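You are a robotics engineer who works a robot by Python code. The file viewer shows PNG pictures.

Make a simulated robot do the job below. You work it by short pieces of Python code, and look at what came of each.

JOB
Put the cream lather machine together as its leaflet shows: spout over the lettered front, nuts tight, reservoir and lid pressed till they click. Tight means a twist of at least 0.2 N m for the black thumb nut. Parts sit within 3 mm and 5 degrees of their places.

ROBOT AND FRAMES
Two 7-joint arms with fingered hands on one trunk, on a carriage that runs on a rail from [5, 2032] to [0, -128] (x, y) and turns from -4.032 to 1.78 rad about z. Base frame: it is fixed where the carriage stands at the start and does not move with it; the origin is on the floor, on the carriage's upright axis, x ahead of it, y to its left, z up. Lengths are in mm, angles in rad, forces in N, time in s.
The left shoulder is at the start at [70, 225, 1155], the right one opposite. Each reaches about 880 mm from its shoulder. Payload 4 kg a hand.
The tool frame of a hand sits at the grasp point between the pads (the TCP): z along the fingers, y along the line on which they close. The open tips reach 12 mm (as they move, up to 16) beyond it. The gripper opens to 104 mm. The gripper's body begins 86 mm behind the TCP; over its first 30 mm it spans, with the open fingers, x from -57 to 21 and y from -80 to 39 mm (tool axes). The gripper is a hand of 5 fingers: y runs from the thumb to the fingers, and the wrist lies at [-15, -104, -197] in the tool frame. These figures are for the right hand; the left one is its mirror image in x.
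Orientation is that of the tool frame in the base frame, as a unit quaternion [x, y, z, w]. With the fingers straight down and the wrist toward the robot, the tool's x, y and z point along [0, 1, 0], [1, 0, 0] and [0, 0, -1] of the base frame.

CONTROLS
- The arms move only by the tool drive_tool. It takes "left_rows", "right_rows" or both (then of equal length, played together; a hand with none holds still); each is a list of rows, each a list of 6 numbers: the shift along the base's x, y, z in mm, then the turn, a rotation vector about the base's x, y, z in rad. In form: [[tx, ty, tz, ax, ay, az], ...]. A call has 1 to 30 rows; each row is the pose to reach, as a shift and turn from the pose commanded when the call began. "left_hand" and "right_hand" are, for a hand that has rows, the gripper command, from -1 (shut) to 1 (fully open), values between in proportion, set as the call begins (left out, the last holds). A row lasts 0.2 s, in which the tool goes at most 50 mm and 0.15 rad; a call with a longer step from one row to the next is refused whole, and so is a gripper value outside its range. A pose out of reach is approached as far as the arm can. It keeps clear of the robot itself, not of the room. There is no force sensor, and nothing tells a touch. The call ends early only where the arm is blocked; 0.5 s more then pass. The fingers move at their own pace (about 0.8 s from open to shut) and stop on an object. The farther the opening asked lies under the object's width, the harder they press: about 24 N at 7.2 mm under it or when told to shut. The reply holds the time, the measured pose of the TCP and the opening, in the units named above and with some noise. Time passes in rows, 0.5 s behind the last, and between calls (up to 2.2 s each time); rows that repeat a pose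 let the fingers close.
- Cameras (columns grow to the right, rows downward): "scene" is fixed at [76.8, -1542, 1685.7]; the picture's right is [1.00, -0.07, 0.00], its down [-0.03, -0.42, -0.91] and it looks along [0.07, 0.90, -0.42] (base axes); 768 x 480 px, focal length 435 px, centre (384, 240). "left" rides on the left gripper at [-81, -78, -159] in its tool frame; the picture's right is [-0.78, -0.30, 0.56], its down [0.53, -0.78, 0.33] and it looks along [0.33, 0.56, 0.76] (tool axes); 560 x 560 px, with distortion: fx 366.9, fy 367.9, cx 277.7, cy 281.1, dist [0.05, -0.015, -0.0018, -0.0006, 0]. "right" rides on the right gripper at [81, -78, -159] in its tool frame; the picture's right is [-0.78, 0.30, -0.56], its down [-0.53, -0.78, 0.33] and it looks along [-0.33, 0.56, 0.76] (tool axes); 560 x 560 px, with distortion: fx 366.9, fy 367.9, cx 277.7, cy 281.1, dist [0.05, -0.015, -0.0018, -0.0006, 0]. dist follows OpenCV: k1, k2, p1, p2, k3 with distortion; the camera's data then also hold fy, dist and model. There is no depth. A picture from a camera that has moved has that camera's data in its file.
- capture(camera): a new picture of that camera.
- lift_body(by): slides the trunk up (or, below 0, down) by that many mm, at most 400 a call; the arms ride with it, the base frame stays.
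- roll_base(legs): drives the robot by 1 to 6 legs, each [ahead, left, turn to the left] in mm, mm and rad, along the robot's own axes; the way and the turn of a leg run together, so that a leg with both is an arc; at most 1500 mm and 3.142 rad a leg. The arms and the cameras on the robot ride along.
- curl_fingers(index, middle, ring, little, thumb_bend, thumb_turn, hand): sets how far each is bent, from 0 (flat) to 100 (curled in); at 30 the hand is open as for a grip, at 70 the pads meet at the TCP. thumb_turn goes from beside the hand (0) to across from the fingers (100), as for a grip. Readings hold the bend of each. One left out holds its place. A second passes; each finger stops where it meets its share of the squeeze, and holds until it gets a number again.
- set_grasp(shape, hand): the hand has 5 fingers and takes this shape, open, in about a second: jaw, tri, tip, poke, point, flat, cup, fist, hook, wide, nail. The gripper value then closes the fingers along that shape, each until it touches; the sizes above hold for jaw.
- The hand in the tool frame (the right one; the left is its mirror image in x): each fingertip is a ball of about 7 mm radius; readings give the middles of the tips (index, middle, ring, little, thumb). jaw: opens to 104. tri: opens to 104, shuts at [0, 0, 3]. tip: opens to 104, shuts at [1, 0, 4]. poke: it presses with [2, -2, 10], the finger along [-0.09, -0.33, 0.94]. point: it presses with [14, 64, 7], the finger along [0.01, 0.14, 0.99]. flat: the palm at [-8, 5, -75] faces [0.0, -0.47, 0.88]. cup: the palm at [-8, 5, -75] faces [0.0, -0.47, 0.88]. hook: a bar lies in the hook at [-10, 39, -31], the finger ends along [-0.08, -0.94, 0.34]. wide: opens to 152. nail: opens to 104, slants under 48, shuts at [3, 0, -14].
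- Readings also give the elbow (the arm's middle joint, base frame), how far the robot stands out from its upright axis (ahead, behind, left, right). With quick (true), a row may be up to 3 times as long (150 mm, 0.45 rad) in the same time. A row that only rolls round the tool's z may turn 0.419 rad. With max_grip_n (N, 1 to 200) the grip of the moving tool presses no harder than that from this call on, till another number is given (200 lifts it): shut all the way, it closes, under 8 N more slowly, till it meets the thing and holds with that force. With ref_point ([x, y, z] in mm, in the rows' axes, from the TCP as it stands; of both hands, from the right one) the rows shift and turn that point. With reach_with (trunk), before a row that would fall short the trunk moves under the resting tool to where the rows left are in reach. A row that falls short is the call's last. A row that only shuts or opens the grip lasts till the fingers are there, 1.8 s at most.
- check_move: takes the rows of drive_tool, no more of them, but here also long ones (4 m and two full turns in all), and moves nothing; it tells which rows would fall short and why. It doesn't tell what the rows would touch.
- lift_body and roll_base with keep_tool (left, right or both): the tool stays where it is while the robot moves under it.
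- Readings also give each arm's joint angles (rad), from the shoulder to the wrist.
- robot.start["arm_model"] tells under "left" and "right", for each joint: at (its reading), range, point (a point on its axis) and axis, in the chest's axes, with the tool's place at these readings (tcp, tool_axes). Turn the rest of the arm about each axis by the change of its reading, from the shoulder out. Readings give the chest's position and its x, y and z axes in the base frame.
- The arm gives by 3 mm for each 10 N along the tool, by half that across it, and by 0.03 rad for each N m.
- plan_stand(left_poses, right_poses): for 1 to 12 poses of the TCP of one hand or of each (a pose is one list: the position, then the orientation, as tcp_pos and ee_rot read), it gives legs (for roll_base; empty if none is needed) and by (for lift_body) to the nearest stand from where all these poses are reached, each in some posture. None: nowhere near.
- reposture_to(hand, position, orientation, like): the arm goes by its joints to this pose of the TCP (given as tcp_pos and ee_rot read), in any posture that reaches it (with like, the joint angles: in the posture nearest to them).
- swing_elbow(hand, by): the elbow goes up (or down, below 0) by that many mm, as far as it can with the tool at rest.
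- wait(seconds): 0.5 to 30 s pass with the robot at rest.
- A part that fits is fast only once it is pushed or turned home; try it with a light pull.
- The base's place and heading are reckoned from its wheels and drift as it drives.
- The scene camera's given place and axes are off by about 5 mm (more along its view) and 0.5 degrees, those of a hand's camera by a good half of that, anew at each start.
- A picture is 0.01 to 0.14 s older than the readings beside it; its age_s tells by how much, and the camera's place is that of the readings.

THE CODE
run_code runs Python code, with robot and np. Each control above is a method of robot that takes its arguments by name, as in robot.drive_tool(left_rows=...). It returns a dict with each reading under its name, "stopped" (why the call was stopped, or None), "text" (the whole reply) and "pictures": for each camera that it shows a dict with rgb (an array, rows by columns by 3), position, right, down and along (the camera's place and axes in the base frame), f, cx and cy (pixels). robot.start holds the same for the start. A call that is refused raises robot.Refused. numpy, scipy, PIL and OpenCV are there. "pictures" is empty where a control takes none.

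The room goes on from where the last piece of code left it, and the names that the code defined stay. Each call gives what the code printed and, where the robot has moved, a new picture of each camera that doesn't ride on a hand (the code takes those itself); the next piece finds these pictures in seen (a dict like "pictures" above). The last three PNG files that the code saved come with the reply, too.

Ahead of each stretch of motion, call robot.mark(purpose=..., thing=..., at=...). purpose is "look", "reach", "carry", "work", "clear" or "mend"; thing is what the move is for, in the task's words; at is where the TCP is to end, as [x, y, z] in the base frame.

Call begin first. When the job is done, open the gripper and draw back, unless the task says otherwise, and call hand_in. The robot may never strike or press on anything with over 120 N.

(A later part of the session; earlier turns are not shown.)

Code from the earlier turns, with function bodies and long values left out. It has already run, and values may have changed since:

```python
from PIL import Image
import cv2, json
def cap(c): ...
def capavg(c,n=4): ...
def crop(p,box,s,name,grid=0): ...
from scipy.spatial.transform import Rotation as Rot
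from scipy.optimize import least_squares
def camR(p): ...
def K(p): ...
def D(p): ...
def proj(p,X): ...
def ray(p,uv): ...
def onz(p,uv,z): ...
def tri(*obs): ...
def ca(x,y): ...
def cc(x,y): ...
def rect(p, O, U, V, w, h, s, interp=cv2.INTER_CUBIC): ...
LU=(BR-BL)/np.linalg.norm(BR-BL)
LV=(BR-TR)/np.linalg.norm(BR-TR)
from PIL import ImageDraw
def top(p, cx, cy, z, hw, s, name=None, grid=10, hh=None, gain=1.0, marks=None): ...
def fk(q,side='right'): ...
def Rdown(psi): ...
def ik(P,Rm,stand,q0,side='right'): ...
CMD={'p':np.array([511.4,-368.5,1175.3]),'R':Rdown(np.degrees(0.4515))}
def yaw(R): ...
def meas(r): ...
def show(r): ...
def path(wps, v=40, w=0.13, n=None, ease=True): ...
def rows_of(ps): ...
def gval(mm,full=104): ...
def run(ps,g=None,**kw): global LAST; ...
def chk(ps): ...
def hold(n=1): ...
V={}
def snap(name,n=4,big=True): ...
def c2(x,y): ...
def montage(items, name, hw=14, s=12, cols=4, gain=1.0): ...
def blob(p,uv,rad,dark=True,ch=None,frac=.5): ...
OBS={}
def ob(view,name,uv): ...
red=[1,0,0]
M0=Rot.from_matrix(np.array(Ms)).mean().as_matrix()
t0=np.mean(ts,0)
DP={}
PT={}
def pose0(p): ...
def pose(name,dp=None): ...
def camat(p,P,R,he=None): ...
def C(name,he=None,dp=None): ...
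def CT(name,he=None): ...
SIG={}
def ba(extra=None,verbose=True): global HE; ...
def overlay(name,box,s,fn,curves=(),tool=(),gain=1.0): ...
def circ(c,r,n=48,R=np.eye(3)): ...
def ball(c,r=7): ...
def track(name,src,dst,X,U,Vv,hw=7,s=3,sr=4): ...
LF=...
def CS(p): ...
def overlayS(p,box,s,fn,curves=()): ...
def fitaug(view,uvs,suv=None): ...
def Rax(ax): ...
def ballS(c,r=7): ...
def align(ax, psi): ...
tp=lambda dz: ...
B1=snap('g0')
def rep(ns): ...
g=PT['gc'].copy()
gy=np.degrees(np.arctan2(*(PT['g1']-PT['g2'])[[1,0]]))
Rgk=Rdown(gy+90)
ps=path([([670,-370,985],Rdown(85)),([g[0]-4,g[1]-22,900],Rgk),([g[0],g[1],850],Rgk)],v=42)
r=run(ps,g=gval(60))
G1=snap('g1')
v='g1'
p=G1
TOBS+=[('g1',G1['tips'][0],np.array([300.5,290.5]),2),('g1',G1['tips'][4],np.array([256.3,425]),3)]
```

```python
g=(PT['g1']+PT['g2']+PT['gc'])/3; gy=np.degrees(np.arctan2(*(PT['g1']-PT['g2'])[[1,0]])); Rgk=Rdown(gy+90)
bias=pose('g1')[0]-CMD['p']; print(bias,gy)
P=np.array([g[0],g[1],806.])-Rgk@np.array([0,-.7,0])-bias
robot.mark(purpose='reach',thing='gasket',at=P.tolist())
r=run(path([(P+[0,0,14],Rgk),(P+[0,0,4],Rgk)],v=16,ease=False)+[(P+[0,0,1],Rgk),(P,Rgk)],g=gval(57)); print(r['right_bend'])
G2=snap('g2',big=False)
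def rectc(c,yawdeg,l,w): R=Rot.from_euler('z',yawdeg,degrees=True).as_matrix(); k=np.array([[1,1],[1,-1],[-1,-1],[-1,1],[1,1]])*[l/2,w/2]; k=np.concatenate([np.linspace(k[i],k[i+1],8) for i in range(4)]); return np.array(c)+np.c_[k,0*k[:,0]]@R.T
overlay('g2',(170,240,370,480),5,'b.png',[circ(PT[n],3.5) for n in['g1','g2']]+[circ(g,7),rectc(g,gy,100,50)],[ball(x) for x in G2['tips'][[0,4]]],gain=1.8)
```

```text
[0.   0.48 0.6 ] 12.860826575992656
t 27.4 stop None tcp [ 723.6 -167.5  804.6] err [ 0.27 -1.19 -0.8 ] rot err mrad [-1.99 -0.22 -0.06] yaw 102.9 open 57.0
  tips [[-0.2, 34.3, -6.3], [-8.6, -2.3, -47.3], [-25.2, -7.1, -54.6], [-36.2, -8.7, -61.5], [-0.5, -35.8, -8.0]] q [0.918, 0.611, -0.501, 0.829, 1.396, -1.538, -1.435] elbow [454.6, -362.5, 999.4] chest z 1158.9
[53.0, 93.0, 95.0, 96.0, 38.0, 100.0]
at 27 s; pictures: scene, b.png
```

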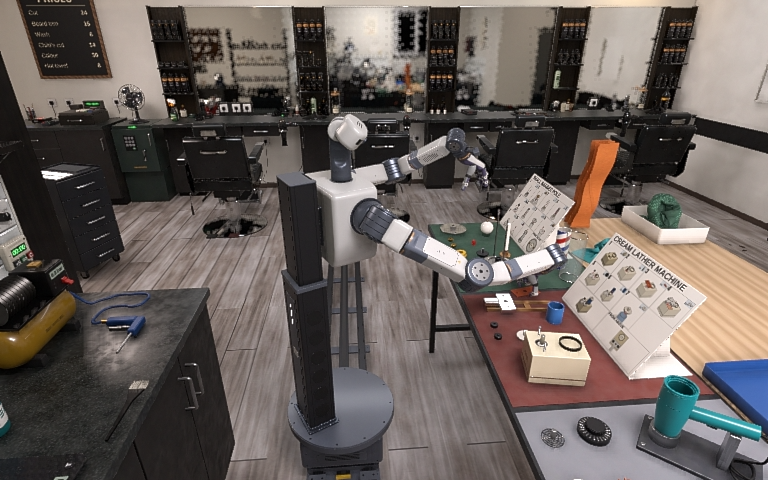

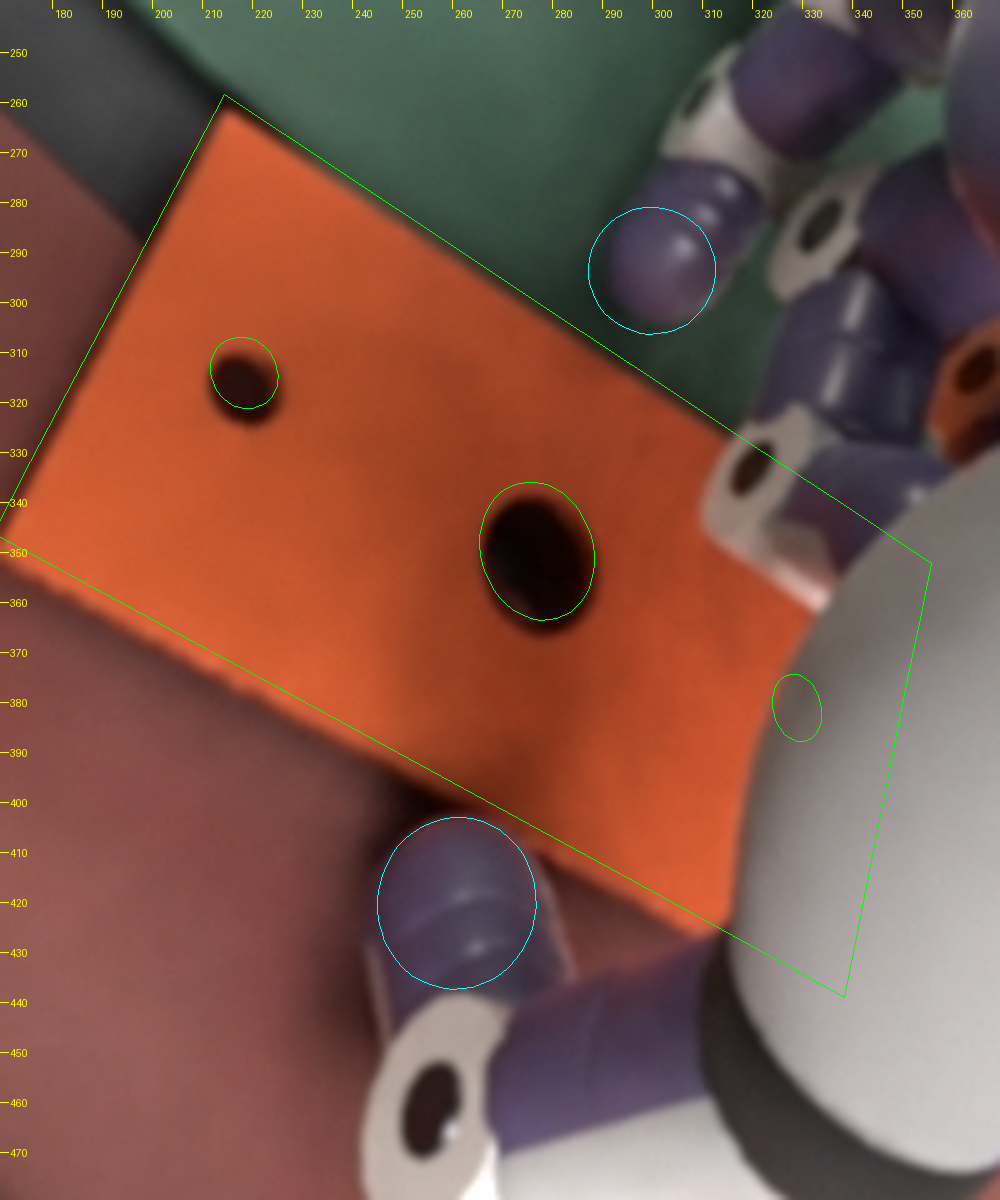

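```python
def camerr(p):
    cp,cR=p['cmd']; Rm=camR(p).T@M0; return p['position']-(cp+cR@t0), Rot.from_matrix(Rm@cR.T).as_rotvec()*1000
for k in ['aug1','aug2','aug3','aug4','aug5','aug6','g0','g0b','g1','g2']: print(k,*camerr(V[k]),V[k]['tcp']-V[k]['cmd'][0])
P=CMD['p']+[0,0,-2.5]
r=run([(P,Rgk)]); print(r['right_bend'])
G3=snap('g3',big=False); print(camerr(G3))
for k in ['g2','g3']: print(blob(V[k],(277,352),19,ch=red,frac=.6),blob(V[k],(218,317),12,ch=red,frac=.6),proj(C(k),[PT['gc'],PT['g2']]).ravel())
overlay('g3',(170,240,370,480),5,'b.png',[circ(PT[n],3.5) for n in['g1','g2']]+[circ(g,7),rectc(g,gy,100,50)],[ball(x) for x in G3['tips'][[0,4]]],gain=1.8)
```

```text
aug1 [ 0.03 -0.8   0.39] [-2.75 -0.68 -0.72] [-0.3 -0.4 -0.1]
aug2 [ 0.13  0.22 -0.01] [-0.35  0.7   0.43] [-0.5  -1.08 -1.  ]
aug3 [-0.27  0.62  0.29] [-0.86  3.17  0.17] [ 0.4  -0.58 -1.  ]
aug4 [-1.16 -0.26 -0.61] [ 1.98 -0.26  5.51] [-2.13 -0.8  -1.8 ]
aug5 [-1.27 -1.53 -1.26] [ 0.22 -0.47  3.29] [ 0.41 -0.35 -1.29]
aug6 [-0.47 -0.73  0.34] [ 2.18 -3.37  3.69] [ 0.31 -0.45  0.11]
g0 [ 1.41 -1.83  0.19] [-0.27  2.44  1.64] [-0.9 -0.5 -0.6]
g0b [ 1.41 -1.93  0.22] [0.44 2.14 1.28] [-0.8 -0.6 -0.5]
g1 [ 1.73 -0.54 -0.31] [-2.72  1.43  0.46] [-0.41  0.2   0.8 ]
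g2 [ 1.74 -0.21 -1.3 ] [-2.25  0.69  3.25] [ 0.27 -1.19 -0.8 ]
t 27.8 stop None tcp [ 723.6 -167.5  804.1] err [ 0.27 -1.19  1.2 ] rot err mrad [-1.76 -2.21 -0.06] yaw 102.9 open 56.8
  tips [[-0.2, 34.3, -6.3], [-8.6, -2.3, -47.3], [-25.2, -7.1, -54.6], [-36.2, -8.7, -61.5], [-0.5, -35.8, -8.0]] q [0.918, 0.609, -0.501, 0.827, 1.396, -1.536, -1.436] elbow [457.6, -362.9, 999.7] chest z 1158.9
[53.0, 93.0, 95.0, 96.0, 38.0, 100.0]
(array([ 1.54, -0.11,  0.7 ]), array([-2.47, -0.31,  3.01]))
[277.19 352.71] [218.66 317.45] [277.07 349.52 218.44 314.01]
[277.68 352.55] [218.95 317.39] [278.92 348.89 220.03 313.05]
at 28 s; pictures: scene, b.png
```

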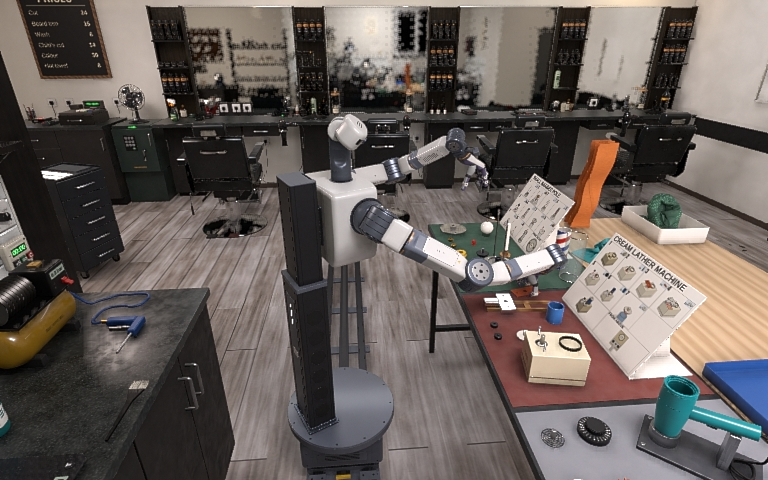

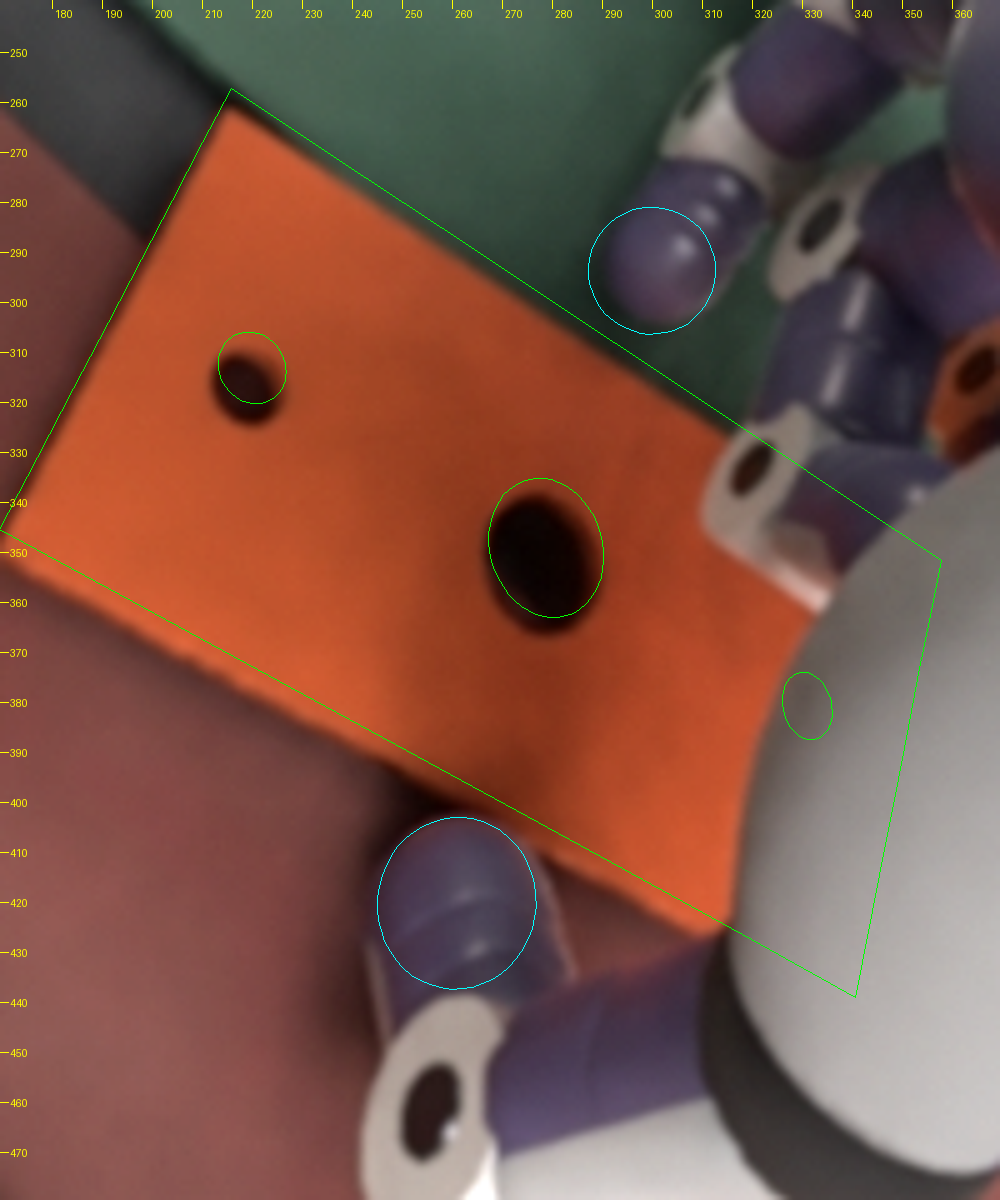

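```python
r=run(hold(1),g=-1,max_grip_n=5); print(r['right_bend'])
G4=snap('g4',big=False); print(camerr(G4))
overlay('g4',(170,240,370,480),5,'b.png',[circ(PT[n],3.5) for n in['g1','g2']]+[circ(g,7),rectc(g,gy,100,50)],[ball(x) for x in G4['tips'][[0,4]]],gain=1.8)
```

```text
t 28.6 stop None tcp [ 723.1 -166.   803. ] err [-0.23  0.31  0.1 ] rot err mrad [-1.99 -0.22 -0.06] yaw 102.9 open 42.0
  tips [[1.3, 26.8, -14.3], [-8.6, -2.3, -47.3], [-25.2, -7.1, -54.6], [-36.2, -8.7, -61.5], [1.2, -29.3, -15.3]] q [0.918, 0.609, -0.501, 0.824, 1.396, -1.534, -1.44] elbow [451.9, -361.8, 996.6] chest z 1158.9
[64.0, 93.0, 95.0, 96.0, 41.0, 100.0]
(array([1.14, 0.19, 0.65]), array([-1.63,  0.5 ,  1.69]))
at 29 s; pictures: scene, b.png
```

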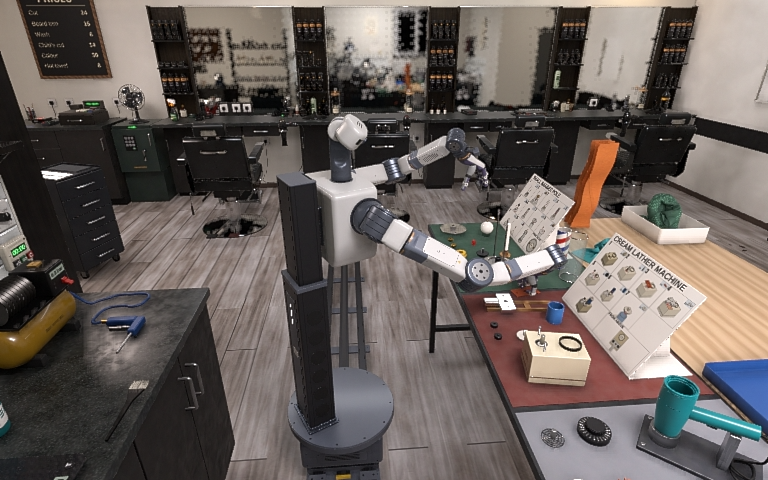

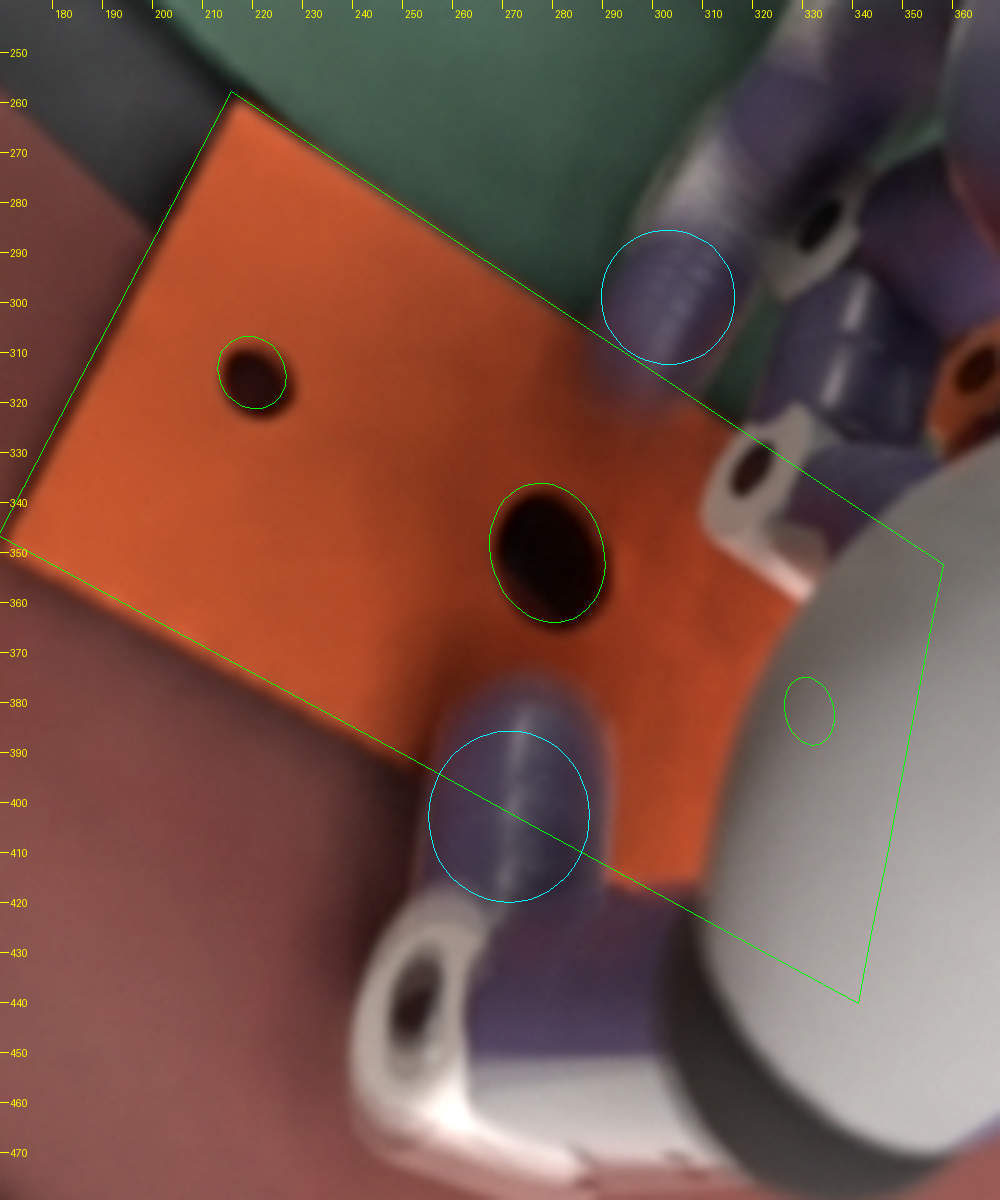

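```python
robot.mark(purpose='mend',thing='gasket',at=(CMD['p']+[0,0,-7]).tolist())
r=run(hold(2),g=gval(50),max_grip_n=200); print(r['right_bend'])
G5=snap('g5',big=False); print(camerr(G5))
overlay('g5',(170,240,370,480),5,'b.png',[circ(PT[n],3.5) for n in['g1','g2']]+[circ(g,7),rectc(g,gy,100,50)],[ball(x) for x in G5['tips'][[0,4]]],gain=1.8)
crop(G5,(230,260,330,460),6,'a.png',10)
for k in ['g5']: print(blob(V[k],(279,352),19,ch=red,frac=.6),blob(V[k],(220,316),12,ch=red,frac=.6),proj(C(k),[PT['gc'],PT['g2']]).ravel())
S2=capavg('scene',4); crop(S2,(500,250,560,310),14,'c.png',10)
```

```text
t 30.6 stop None tcp [ 723.2 -166.   803. ] err [-0.13  0.31  0.1 ] rot err mrad [-1.99 -0.22  1.93] yaw 103.0 open 50.2
  tips [[1.6, 32.1, -11.3], [-8.6, -2.3, -47.3], [-25.2, -7.1, -54.6], [-36.2, -8.7, -61.5], [1.1, -32.5, -12.7]] q [0.918, 0.609, -0.501, 0.824, 1.396, -1.534, -1.44] elbow [451.9, -361.8, 996.6] chest z 1158.9
[58.0, 93.0, 95.0, 96.0, 38.0, 100.0]
(array([1.14, 0.19, 0.7 ]), array([-1.63,  0.36,  1.68]))
[279.67 351.77] [220.99 316.  ] [279.07 349.83 219.95 313.87]
at 31 s; pictures: scene, b.png, a.png, c.png
```

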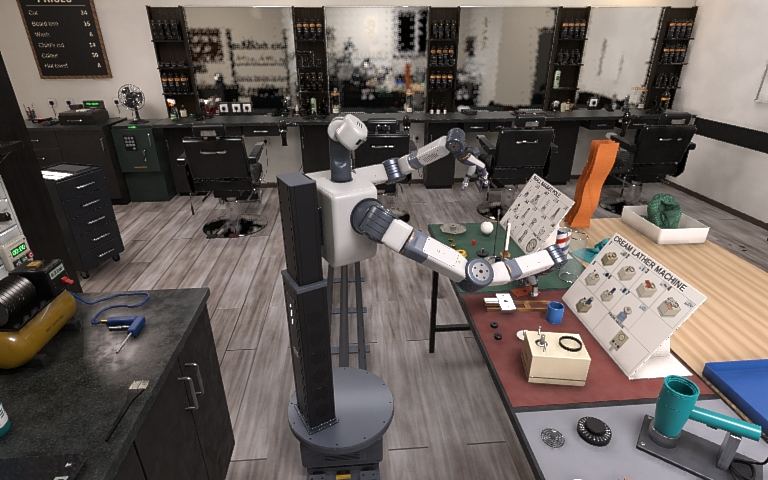

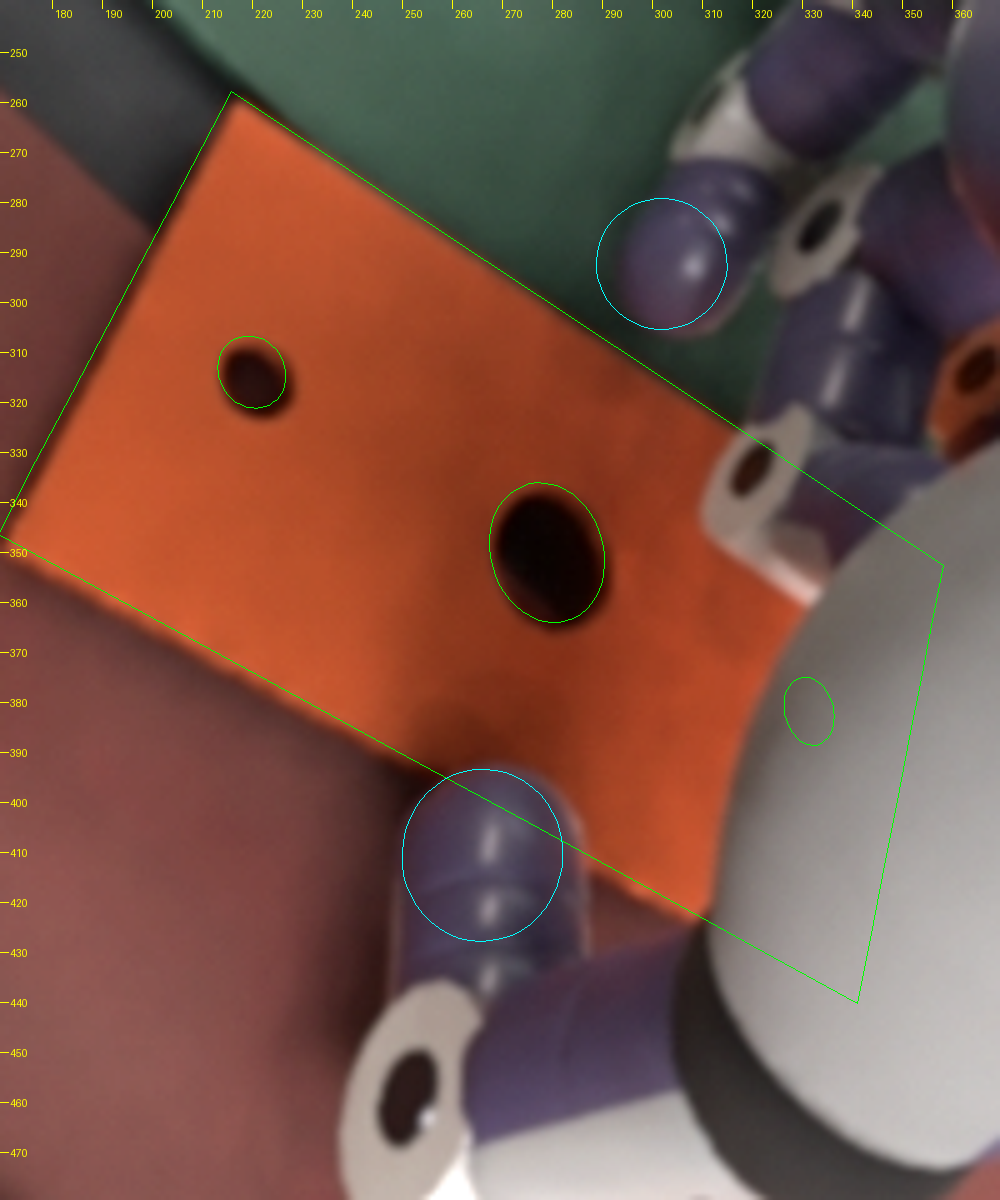

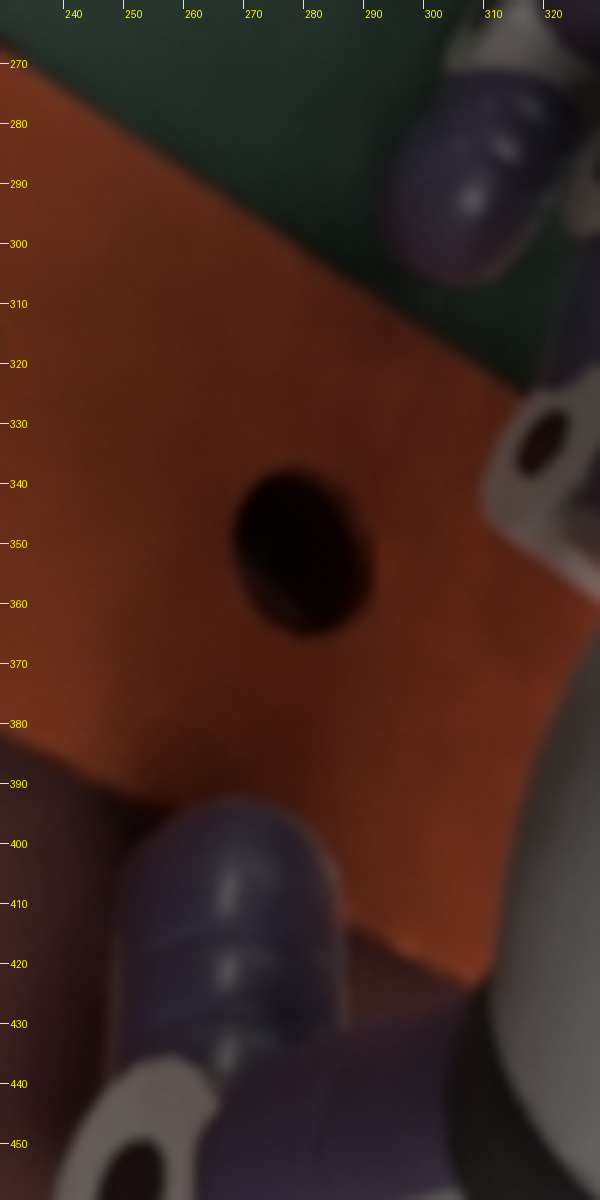

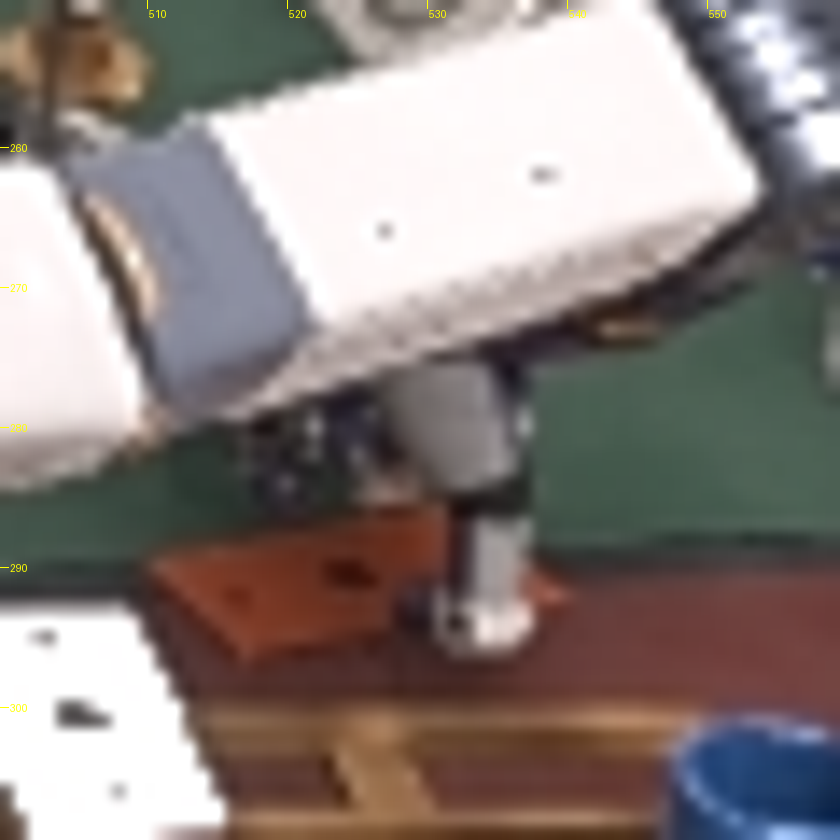

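```python
P=CMD['p']+Rgk@np.array([-1.5,-.7,0]); P[2]=797.5
r=run([(P+[0,0,2],Rgk),(P,Rgk)]); print(r['right_bend'])
G6=snap('g6',n=1,big=False); print(camerr(G6)); print(blob(G6,(281,351),19,ch=red,frac=.6),blob(G6,(222,314),12,ch=red,frac=.6),proj(C('g6'),[PT['gc'],PT['g2']]).ravel())
overlay('g6',(170,240,370,480),4,'a.png',[rectc(g,gy,100,50)],[ball(x) for x in G6['tips'][[0,4]]],gain=1.8)
P=P+[0,0,-2.5]
r=run([(P,Rgk)]*3,g=-1,max_grip_n=5); print(r['right_bend'])
G7=snap('g7',n=2,big=False); print(camerr(G7))
overlay('g7',(170,240,370,480),5,'b.png',[circ(PT[n],3.5) for n in['g1','g2']]+[circ(g,7),rectc(g,gy,100,50)],[ball(x) for x in G7['tips'][[0,4]]],gain=1.8)
```

```text
t 31.2 stop None tcp [ 724.7 -167.1  798.6] err [-0.25 -0.44  1.1 ] rot err mrad [ 0.22 -1.99  1.93] yaw 103.0 open 50.1
  tips [[1.6, 32.1, -11.3], [-8.6, -2.3, -47.3], [-25.2, -7.1, -54.6], [-36.2, -8.7, -61.5], [1.1, -32.5, -12.7]] q [0.922, 0.602, -0.503, 0.801, 1.393, -1.529, -1.457] elbow [457.6, -358.4, 998.6] chest z 1158.9
[59.0, 93.0, 95.0, 96.0, 38.0, 100.0]
(array([ 0.32, -0.87,  0.69]), array([ 0.05, -1.91,  1.55]))
[281.82 347.74] [221.87 310.91] [283.11 344.84 223.03 307.71]
t 32.3 stop None tcp [ 724.5 -167.   796.3] err [-0.45 -0.34  1.3 ] rot err mrad [ 0.22 -1.99 -0.06] yaw 102.9 open 44.2
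  tips [[1.1, 30.4, -14.4], [-9.9, -2.1, -51.9], [-24.5, -7.6, -59.7], [-36.1, -8.4, -65.9], [2.0, -30.3, -14.5]] q [0.922, 0.599, -0.501, 0.792, 1.393, -1.525, -1.463] elbow [458.2, -358.5, 995.8] chest z 1158.9
[61.0, 96.0, 98.0, 99.0, 41.0, 100.0]
(array([-0.28, -0.47,  3.69]), array([ 1.33, -0.03,  0.58]))
at 32 s; pictures: scene, a.png, b.png
```

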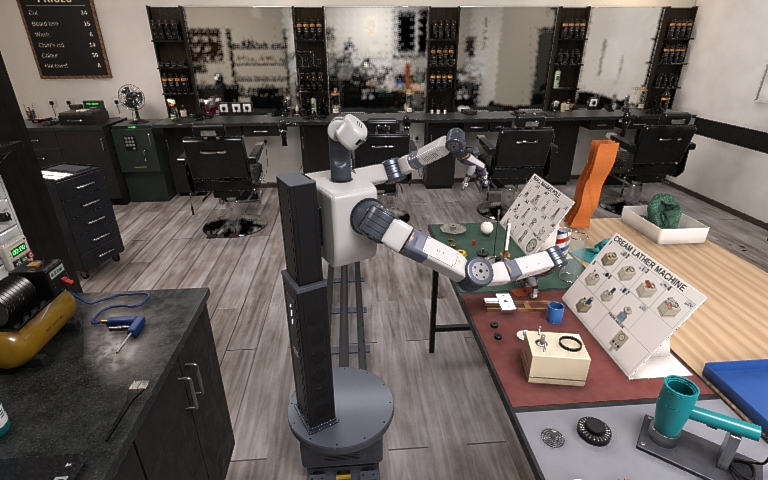

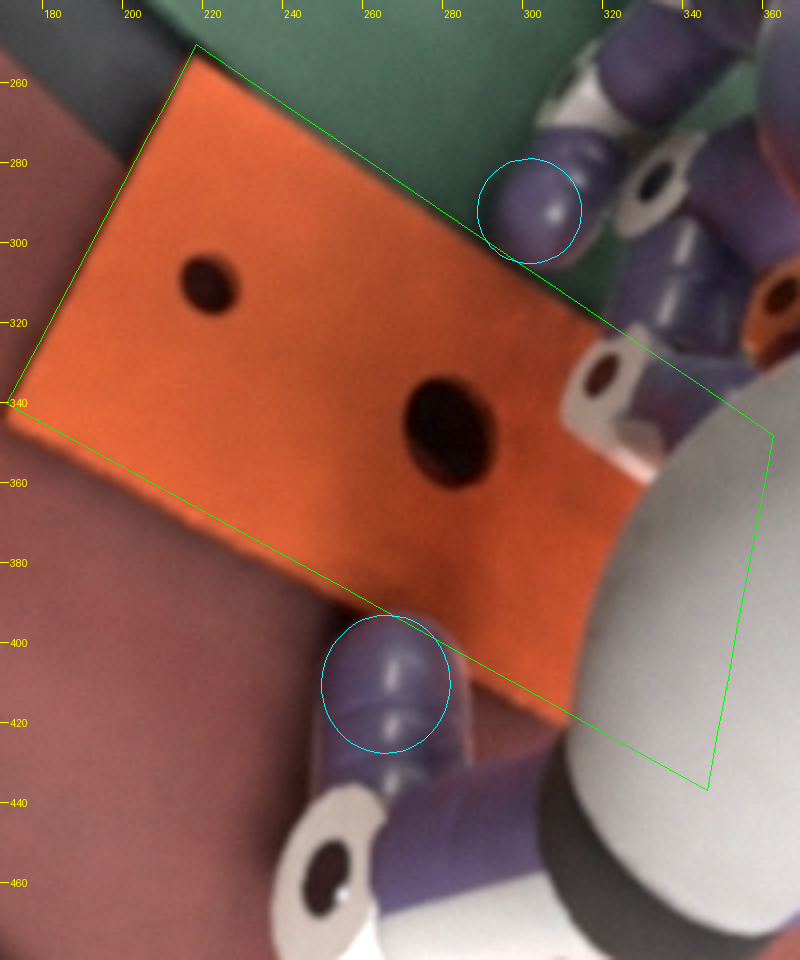

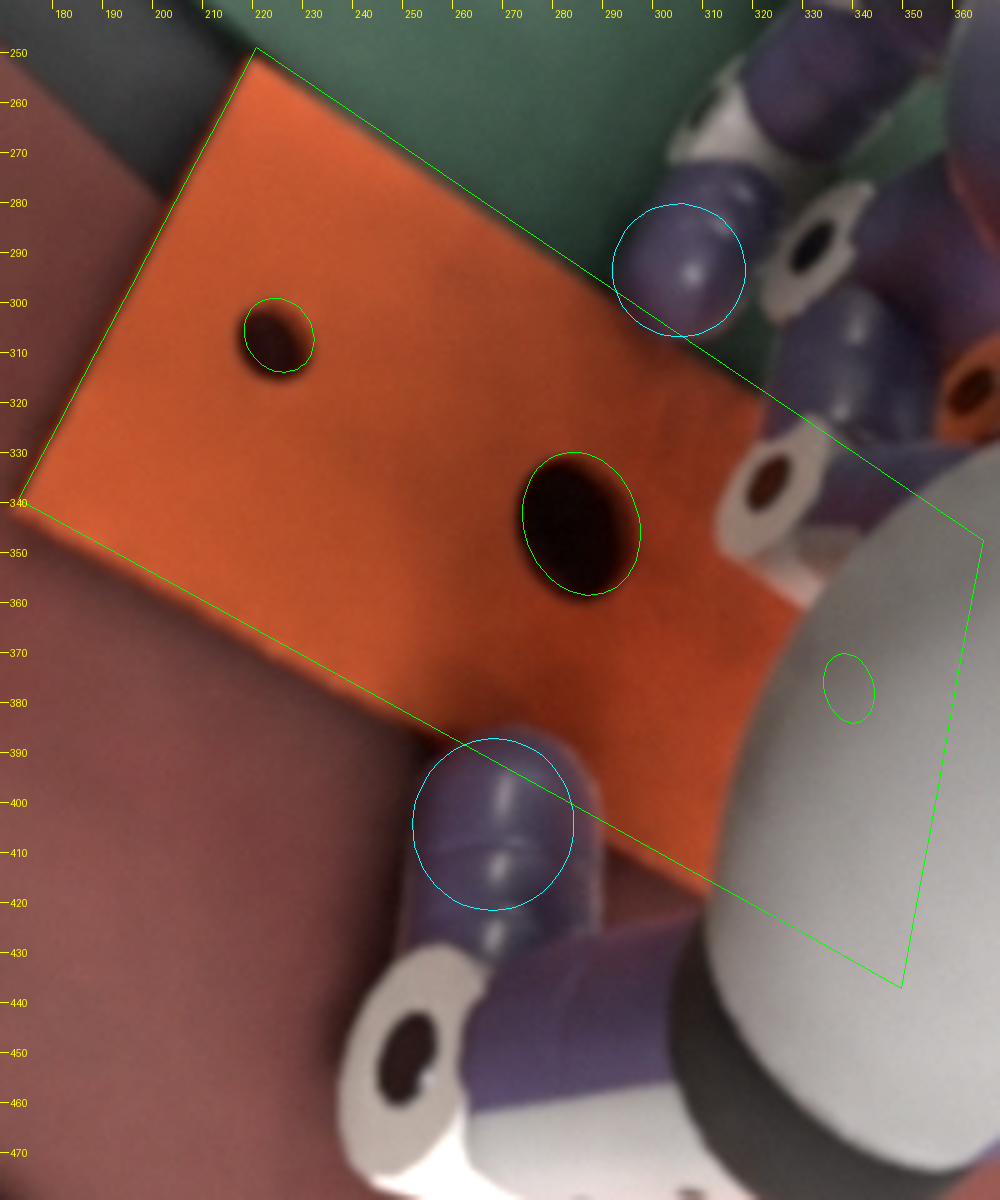

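```python
robot.mark(purpose='carry',thing='gasket',at=[593,-593,893])
P=CMD['p'].copy()
r=run([(P+[0,0,z],Rgk) for z in(3,8,16,24,32,38)]); print(r['right_bend'])
G8=snap('g8',n=2)
overlay('g8',(150,230,370,480),5,'b.png',[],[ball(x) for x in G8['tips'][[0,4]]],gain=1.6)
```

```text
t 33.9 stop None tcp [ 725.6 -168.1  832. ] err [ 0.65 -1.44 -1.  ] rot err mrad [-1.76 -2.21  1.93] yaw 103.0 open 44.1
  tips [[1.1, 30.4, -14.4], [-9.1, -2.8, -56.3], [-25.2, -6.1, -64.1], [-36.0, -6.8, -70.6], [1.7, -29.3, -15.7]] q [0.955, 0.639, -0.527, 0.871, 1.429, -1.569, -1.388] elbow [462.8, -368.5, 1009.3] chest z 1154.9
[61.0, 99.0, 100.0, 100.0, 41.0, 100.0]
at 34 s; pictures: scene, a.png, b.png
```

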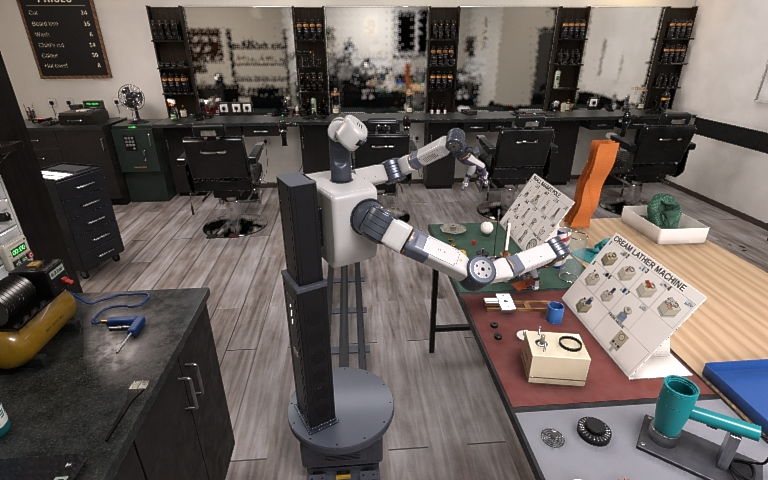

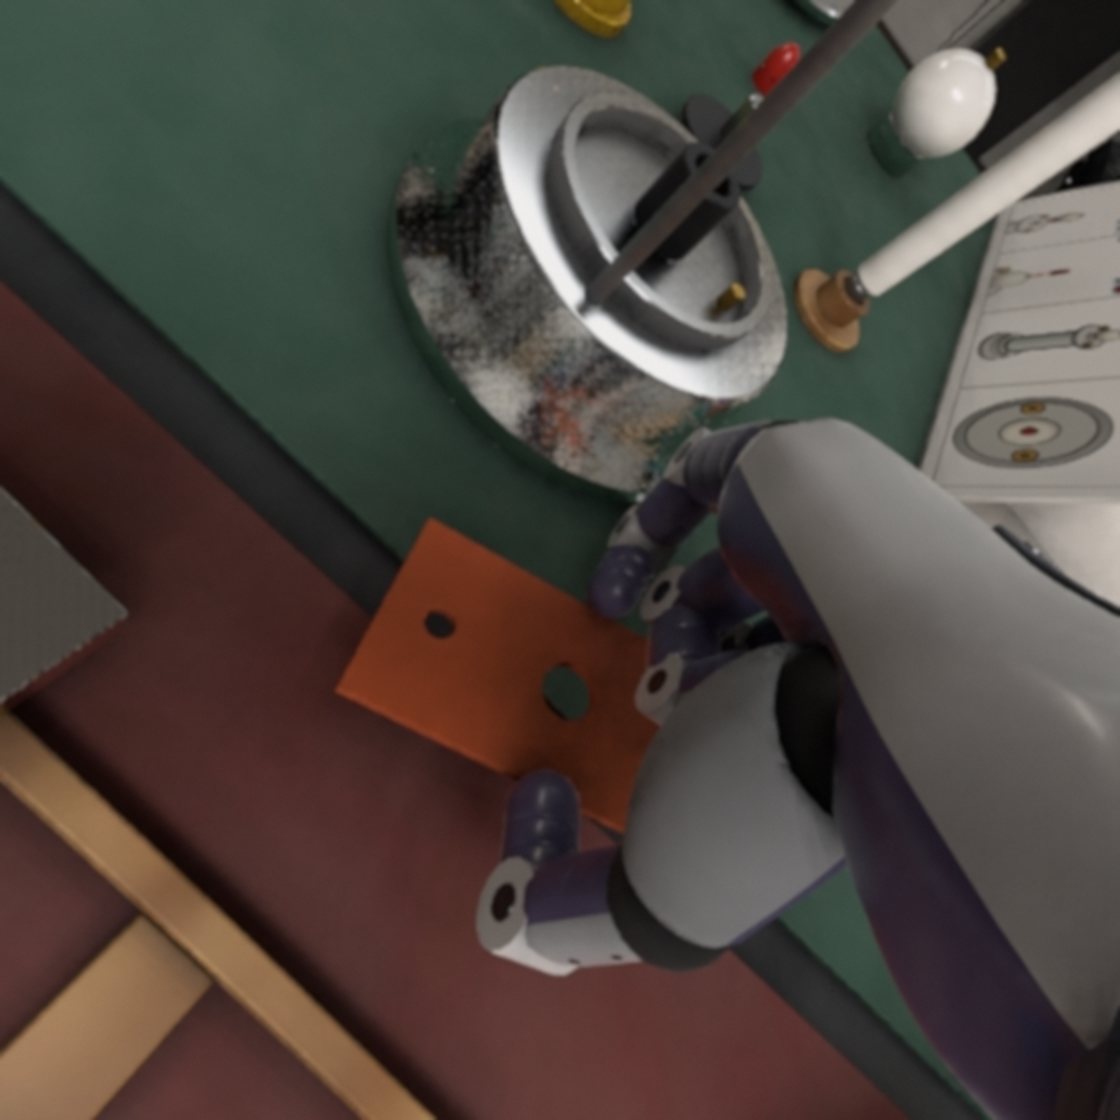

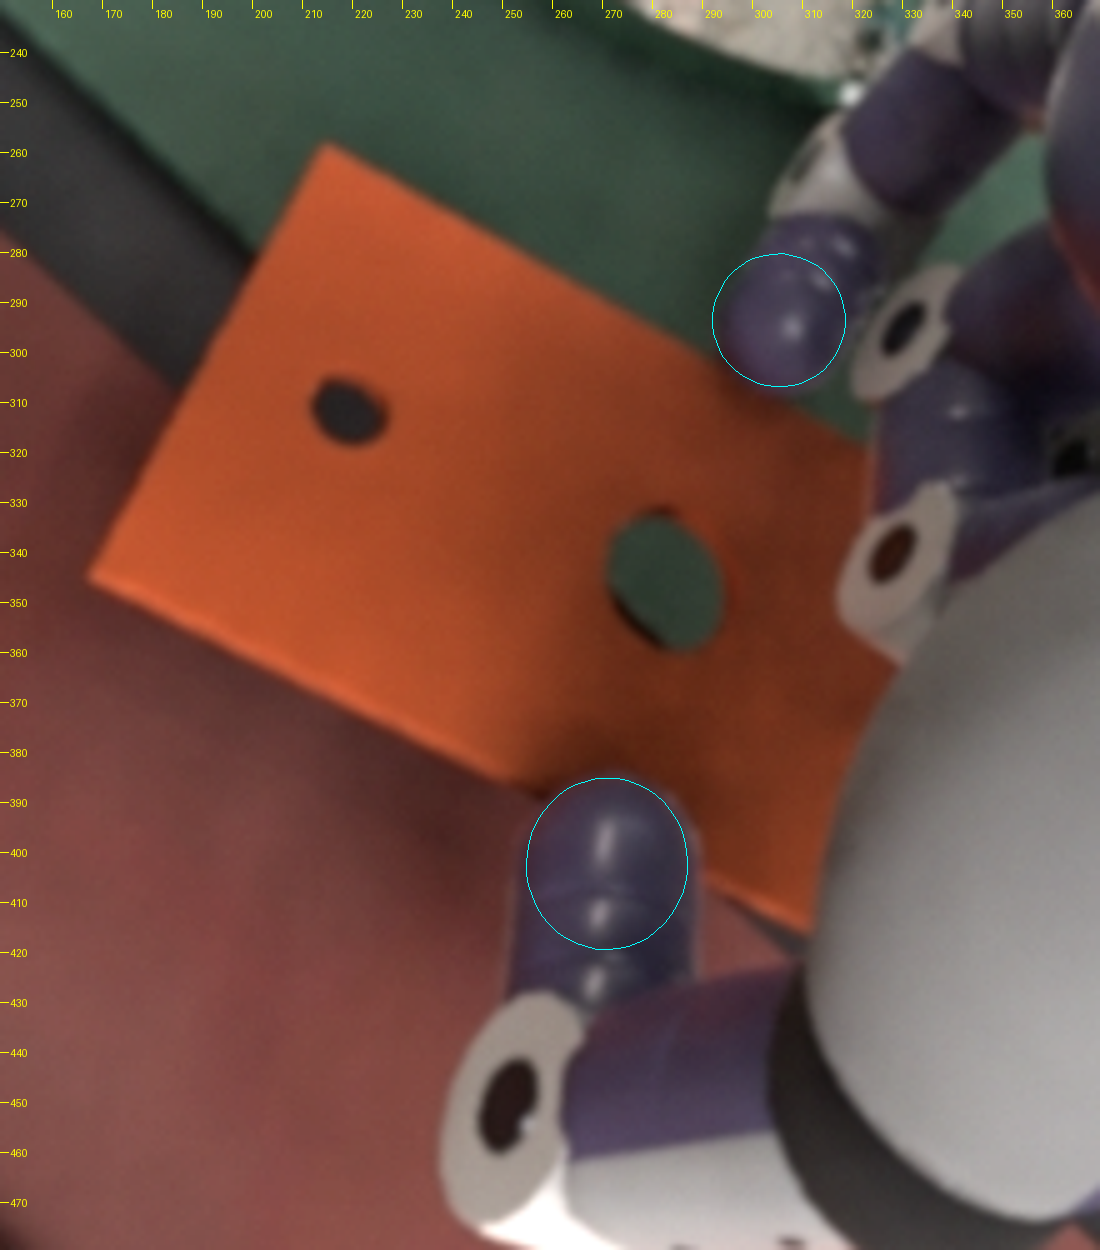

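```python
from scipy.ndimage import map_coordinates, gaussian_filter
def edgefit(cam,img,model,x0,prior,sr=(5,3,2,2),valid=None,minstep=8,verbose=True):
    # model(x)-> (N,3) points, (N,3) points a little to the inside (brighter in img), finds the strongest falling edge along the normal
    x=np.array(x0,float); img=gaussian_filter(img.astype(float),.5)
    for R_ in sr:
        X,Xt,Xi=model(x); uv=proj(cam,X); t=proj(cam,Xt)-uv; t/=np.linalg.norm(t,axis=1)[:,None]; n=np.c_[t[:,1],-t[:,0]]
        n*=np.sign(((uv-proj(cam,Xi))*n).sum(1))[:,None]
        s=np.arange(-R_-1,R_+1.01,.1); Q=uv[:,None,:]+s[None,:,None]*n[:,None,:]
        pr=sum(map_coordinates(img,[Q[...,1]+k*t[:,None,1],Q[...,0]+k*t[:,None,0]],order=3,mode='nearest') for k in(-.7,0,.7))/3
        d=pr[:,:-20]-pr[:,20:]; j=d.argmax(1); amp=d.max(1); off=s[10:-10][j]
        ok=(amp>minstep)&(j>0)&(j<d.shape[1]-1)&(uv.min(1)>3)&(uv.max(1)<556)
        E=uv+off[:,None]*n
        if valid is not None: ok&=valid(E,n)
        def f(y): return np.r_[((proj(cam,model(y)[0][ok])-E[ok])*n[ok]).sum(1)/.4,prior(y)]
        S=least_squares(f,x,loss='soft_l1',f_scale=1); x=S.x
    sd=np.sqrt(np.diag(np.linalg.pinv(S.jac.T@S.jac)))
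    if verbose: print('fit',x,'\n  sd',sd,'n',ok.sum(),'/',len(ok),'rms px',round(.4*np.sqrt(np.mean(S.fun[:ok.sum()]**2)),2))
    return x,E[ok]
def plate_pts(L,W,T,holes,camloc,hole_far_bottom=True):
    # plate in own frame (z up, top face z=0): silhouette points, tangent points, inside points
    X=[];Tn=[];I=[]
    for ax_,sg in((0,1),(0,-1),(1,1),(1,-1)):
        half=[L/2,W/2][ax_]; oth=[W/2,L/2][ax_]; z=-T if sg*camloc[ax_]>half else 0
        for u in np.linspace(-1,1,[14,28][ax_])*(oth-2):
            p=np.zeros(3); p[ax_]=sg*half; p[1-ax_]=u; p[2]=z; t=np.zeros(3); t[1-ax_]=.3; i=np.zeros(3); i[ax_]=-sg
            X.append(p);Tn.append(p+t);I.append(p+i)
    for hx,r_ in holes:
        for a in np.linspace(0,2*np.pi,16,endpoint=False):
            d=np.array([np.cos(a),np.sin(a),0]); p=np.array([hx,0,0])+r_*d
            if hole_far_bottom and d@(camloc-p)<0: p[2]=-T
            X.append(p);Tn.append(p+.2*np.array([-d[1],d[0],0]));I.append(p+d)
    return np.array(X),np.array(Tn),np.array(I)
FLIP=np.diag([1.,-1,-1])
def partR(x): return Rot.from_rotvec(np.radians(x[3:6])).as_matrix()@FLIP   # part frame in the tool frame
def orange(p): a=p['rgb'].astype(float); return a[...,0]-.5*(a[...,1]+a[...,2])
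def gvalid(p):
    a=p['rgb'].astype(float); ratio=(a[...,0]+1)/(a[...,2]+1)
    hm=np.zeros((560,560),np.uint8); cv2.fillPoly(hm,[np.array([[285,240],[560,200],[560,560],[230,560],[230,420],[245,380],[280,376],[296,395],[303,410],[307,370],[309,330],[300,318],[285,305]])],1)
    def v(E,n):
        q=E-2.5*n; return (map_coordinates(ratio,[q[:,1],q[:,0]],order=1)>2.1)&(hm[np.clip(E[:,1].astype(int),0,559),np.clip(E[:,0].astype(int),0,559)]==0)
    return v
GG=np.array([100,50,1.5,3.6,7.])
def gmodel(cam,free=False):
    def m(x):
        G=x[6:] if free else GG; R=partR(x); cl=R.T@(cam['position']-x[:3])
        return [a@R.T+x[:3] for a in plate_pts(G[0],G[1],G[2],[(36,G[3]),(0,G[4]),(-36,G[3])],cl)]
    return m
def drawpts(name,box,s,fn,E,curves=(),tool=(),gain=1.0):
    overlay(name,box,s,fn,curves,tool,gain); im=Image.open(fn); d=ImageDraw.Draw(im)
    for e in E: x,y=(e+.5-box[:2])*s; d.ellipse([x-2,y-2,x+2,y+2],fill=(255,255,0))
    im.save(fn)
for k in ['g1','g2','g5','g6','g7']:
    P_,R_=pose(k); c0=R_.T@(g+[0,0,.5]-P_); cam=CT(k); print(k,c0)
    x,E=edgefit(cam,orange(V[k]),gmodel(cam,True),np.r_[c0,0,0,0,GG],lambda y:np.r_[y[3:5]/.15,(y[6:]-GG)/[1,1,1,.5,.5]],valid=gvalid(V[k]) if k!='g1' else None,minstep=6)
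cam=CT('g8'); xg,E=edgefit(cam,orange(G8),gmodel(cam),[0,0,-9.5,0,-5,0],lambda y:np.r_[(y[2]+9.5)/3],sr=(9,6,3,2,2),valid=gvalid(G8),minstep=6)
drawpts('g8',(150,230,370,480),5,'b.png',E,[],[[q] for q in gmodel(cam)(xg)[0]],gain=1.6)
```

```text
g1 [ 0.61 -2.07 42.98]
fit [ 0.59 -1.94 43.14  0.    0.03  0.16 99.91 50.16  1.15  3.55  6.85] 
  sd [0.17 0.17 0.46 0.14 0.14 0.09 0.24 0.18 0.37 0.08 0.1 ] n 122 / 132 rms px 0.23
g2 [-0.11  0.25 -2.55]
fit [-0.83 -1.16 -2.32 -0.    0.05 -0.1  99.83 50.18  0.65  3.53  6.9 ] 
  sd [0.22 0.27 0.57 0.15 0.16 0.14 0.27 0.27 0.38 0.09 0.1 ] n 72 / 132 rms px 0.22
g5 [-0.13 -0.37 -4.69]
fit [ -1.19  -0.73  -4.08   0.01   0.06  -0.   100.07  50.25   1.14   3.63   6.92] 
  sd [0.25 0.29 0.61 0.15 0.16 0.14 0.29 0.29 0.46 0.1  0.1 ] n 69 / 132 rms px 0.34
g6 [ 1.25  0.61 -9.68]
fit [ 0.84 -0.57 -8.64  0.01  0.06 -0.06 99.78 50.21  0.71  3.54  6.91] 
  sd [0.21 0.27 0.54 0.15 0.16 0.14 0.26 0.28 0.38 0.09 0.1 ] n 68 / 132 rms px 0.29
g7 [  1.17   0.55 -12.1 ]
fit [  0.82   0.36 -10.21   0.02   0.04  -0.11  99.87  50.23   0.82   3.55   6.92] 
  sd [0.21 0.26 0.52 0.15 0.15 0.14 0.27 0.28 0.37 0.08 0.1 ] n 67 / 132 rms px 0.26
fit [ 0.79  0.5  -8.91  0.45 -7.93  0.42] 
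  sd [0.1  0.16 0.32 0.4  0.47 0.18] n 69 / 132 rms px 0.27
at 34 s; pictures: b.png
```

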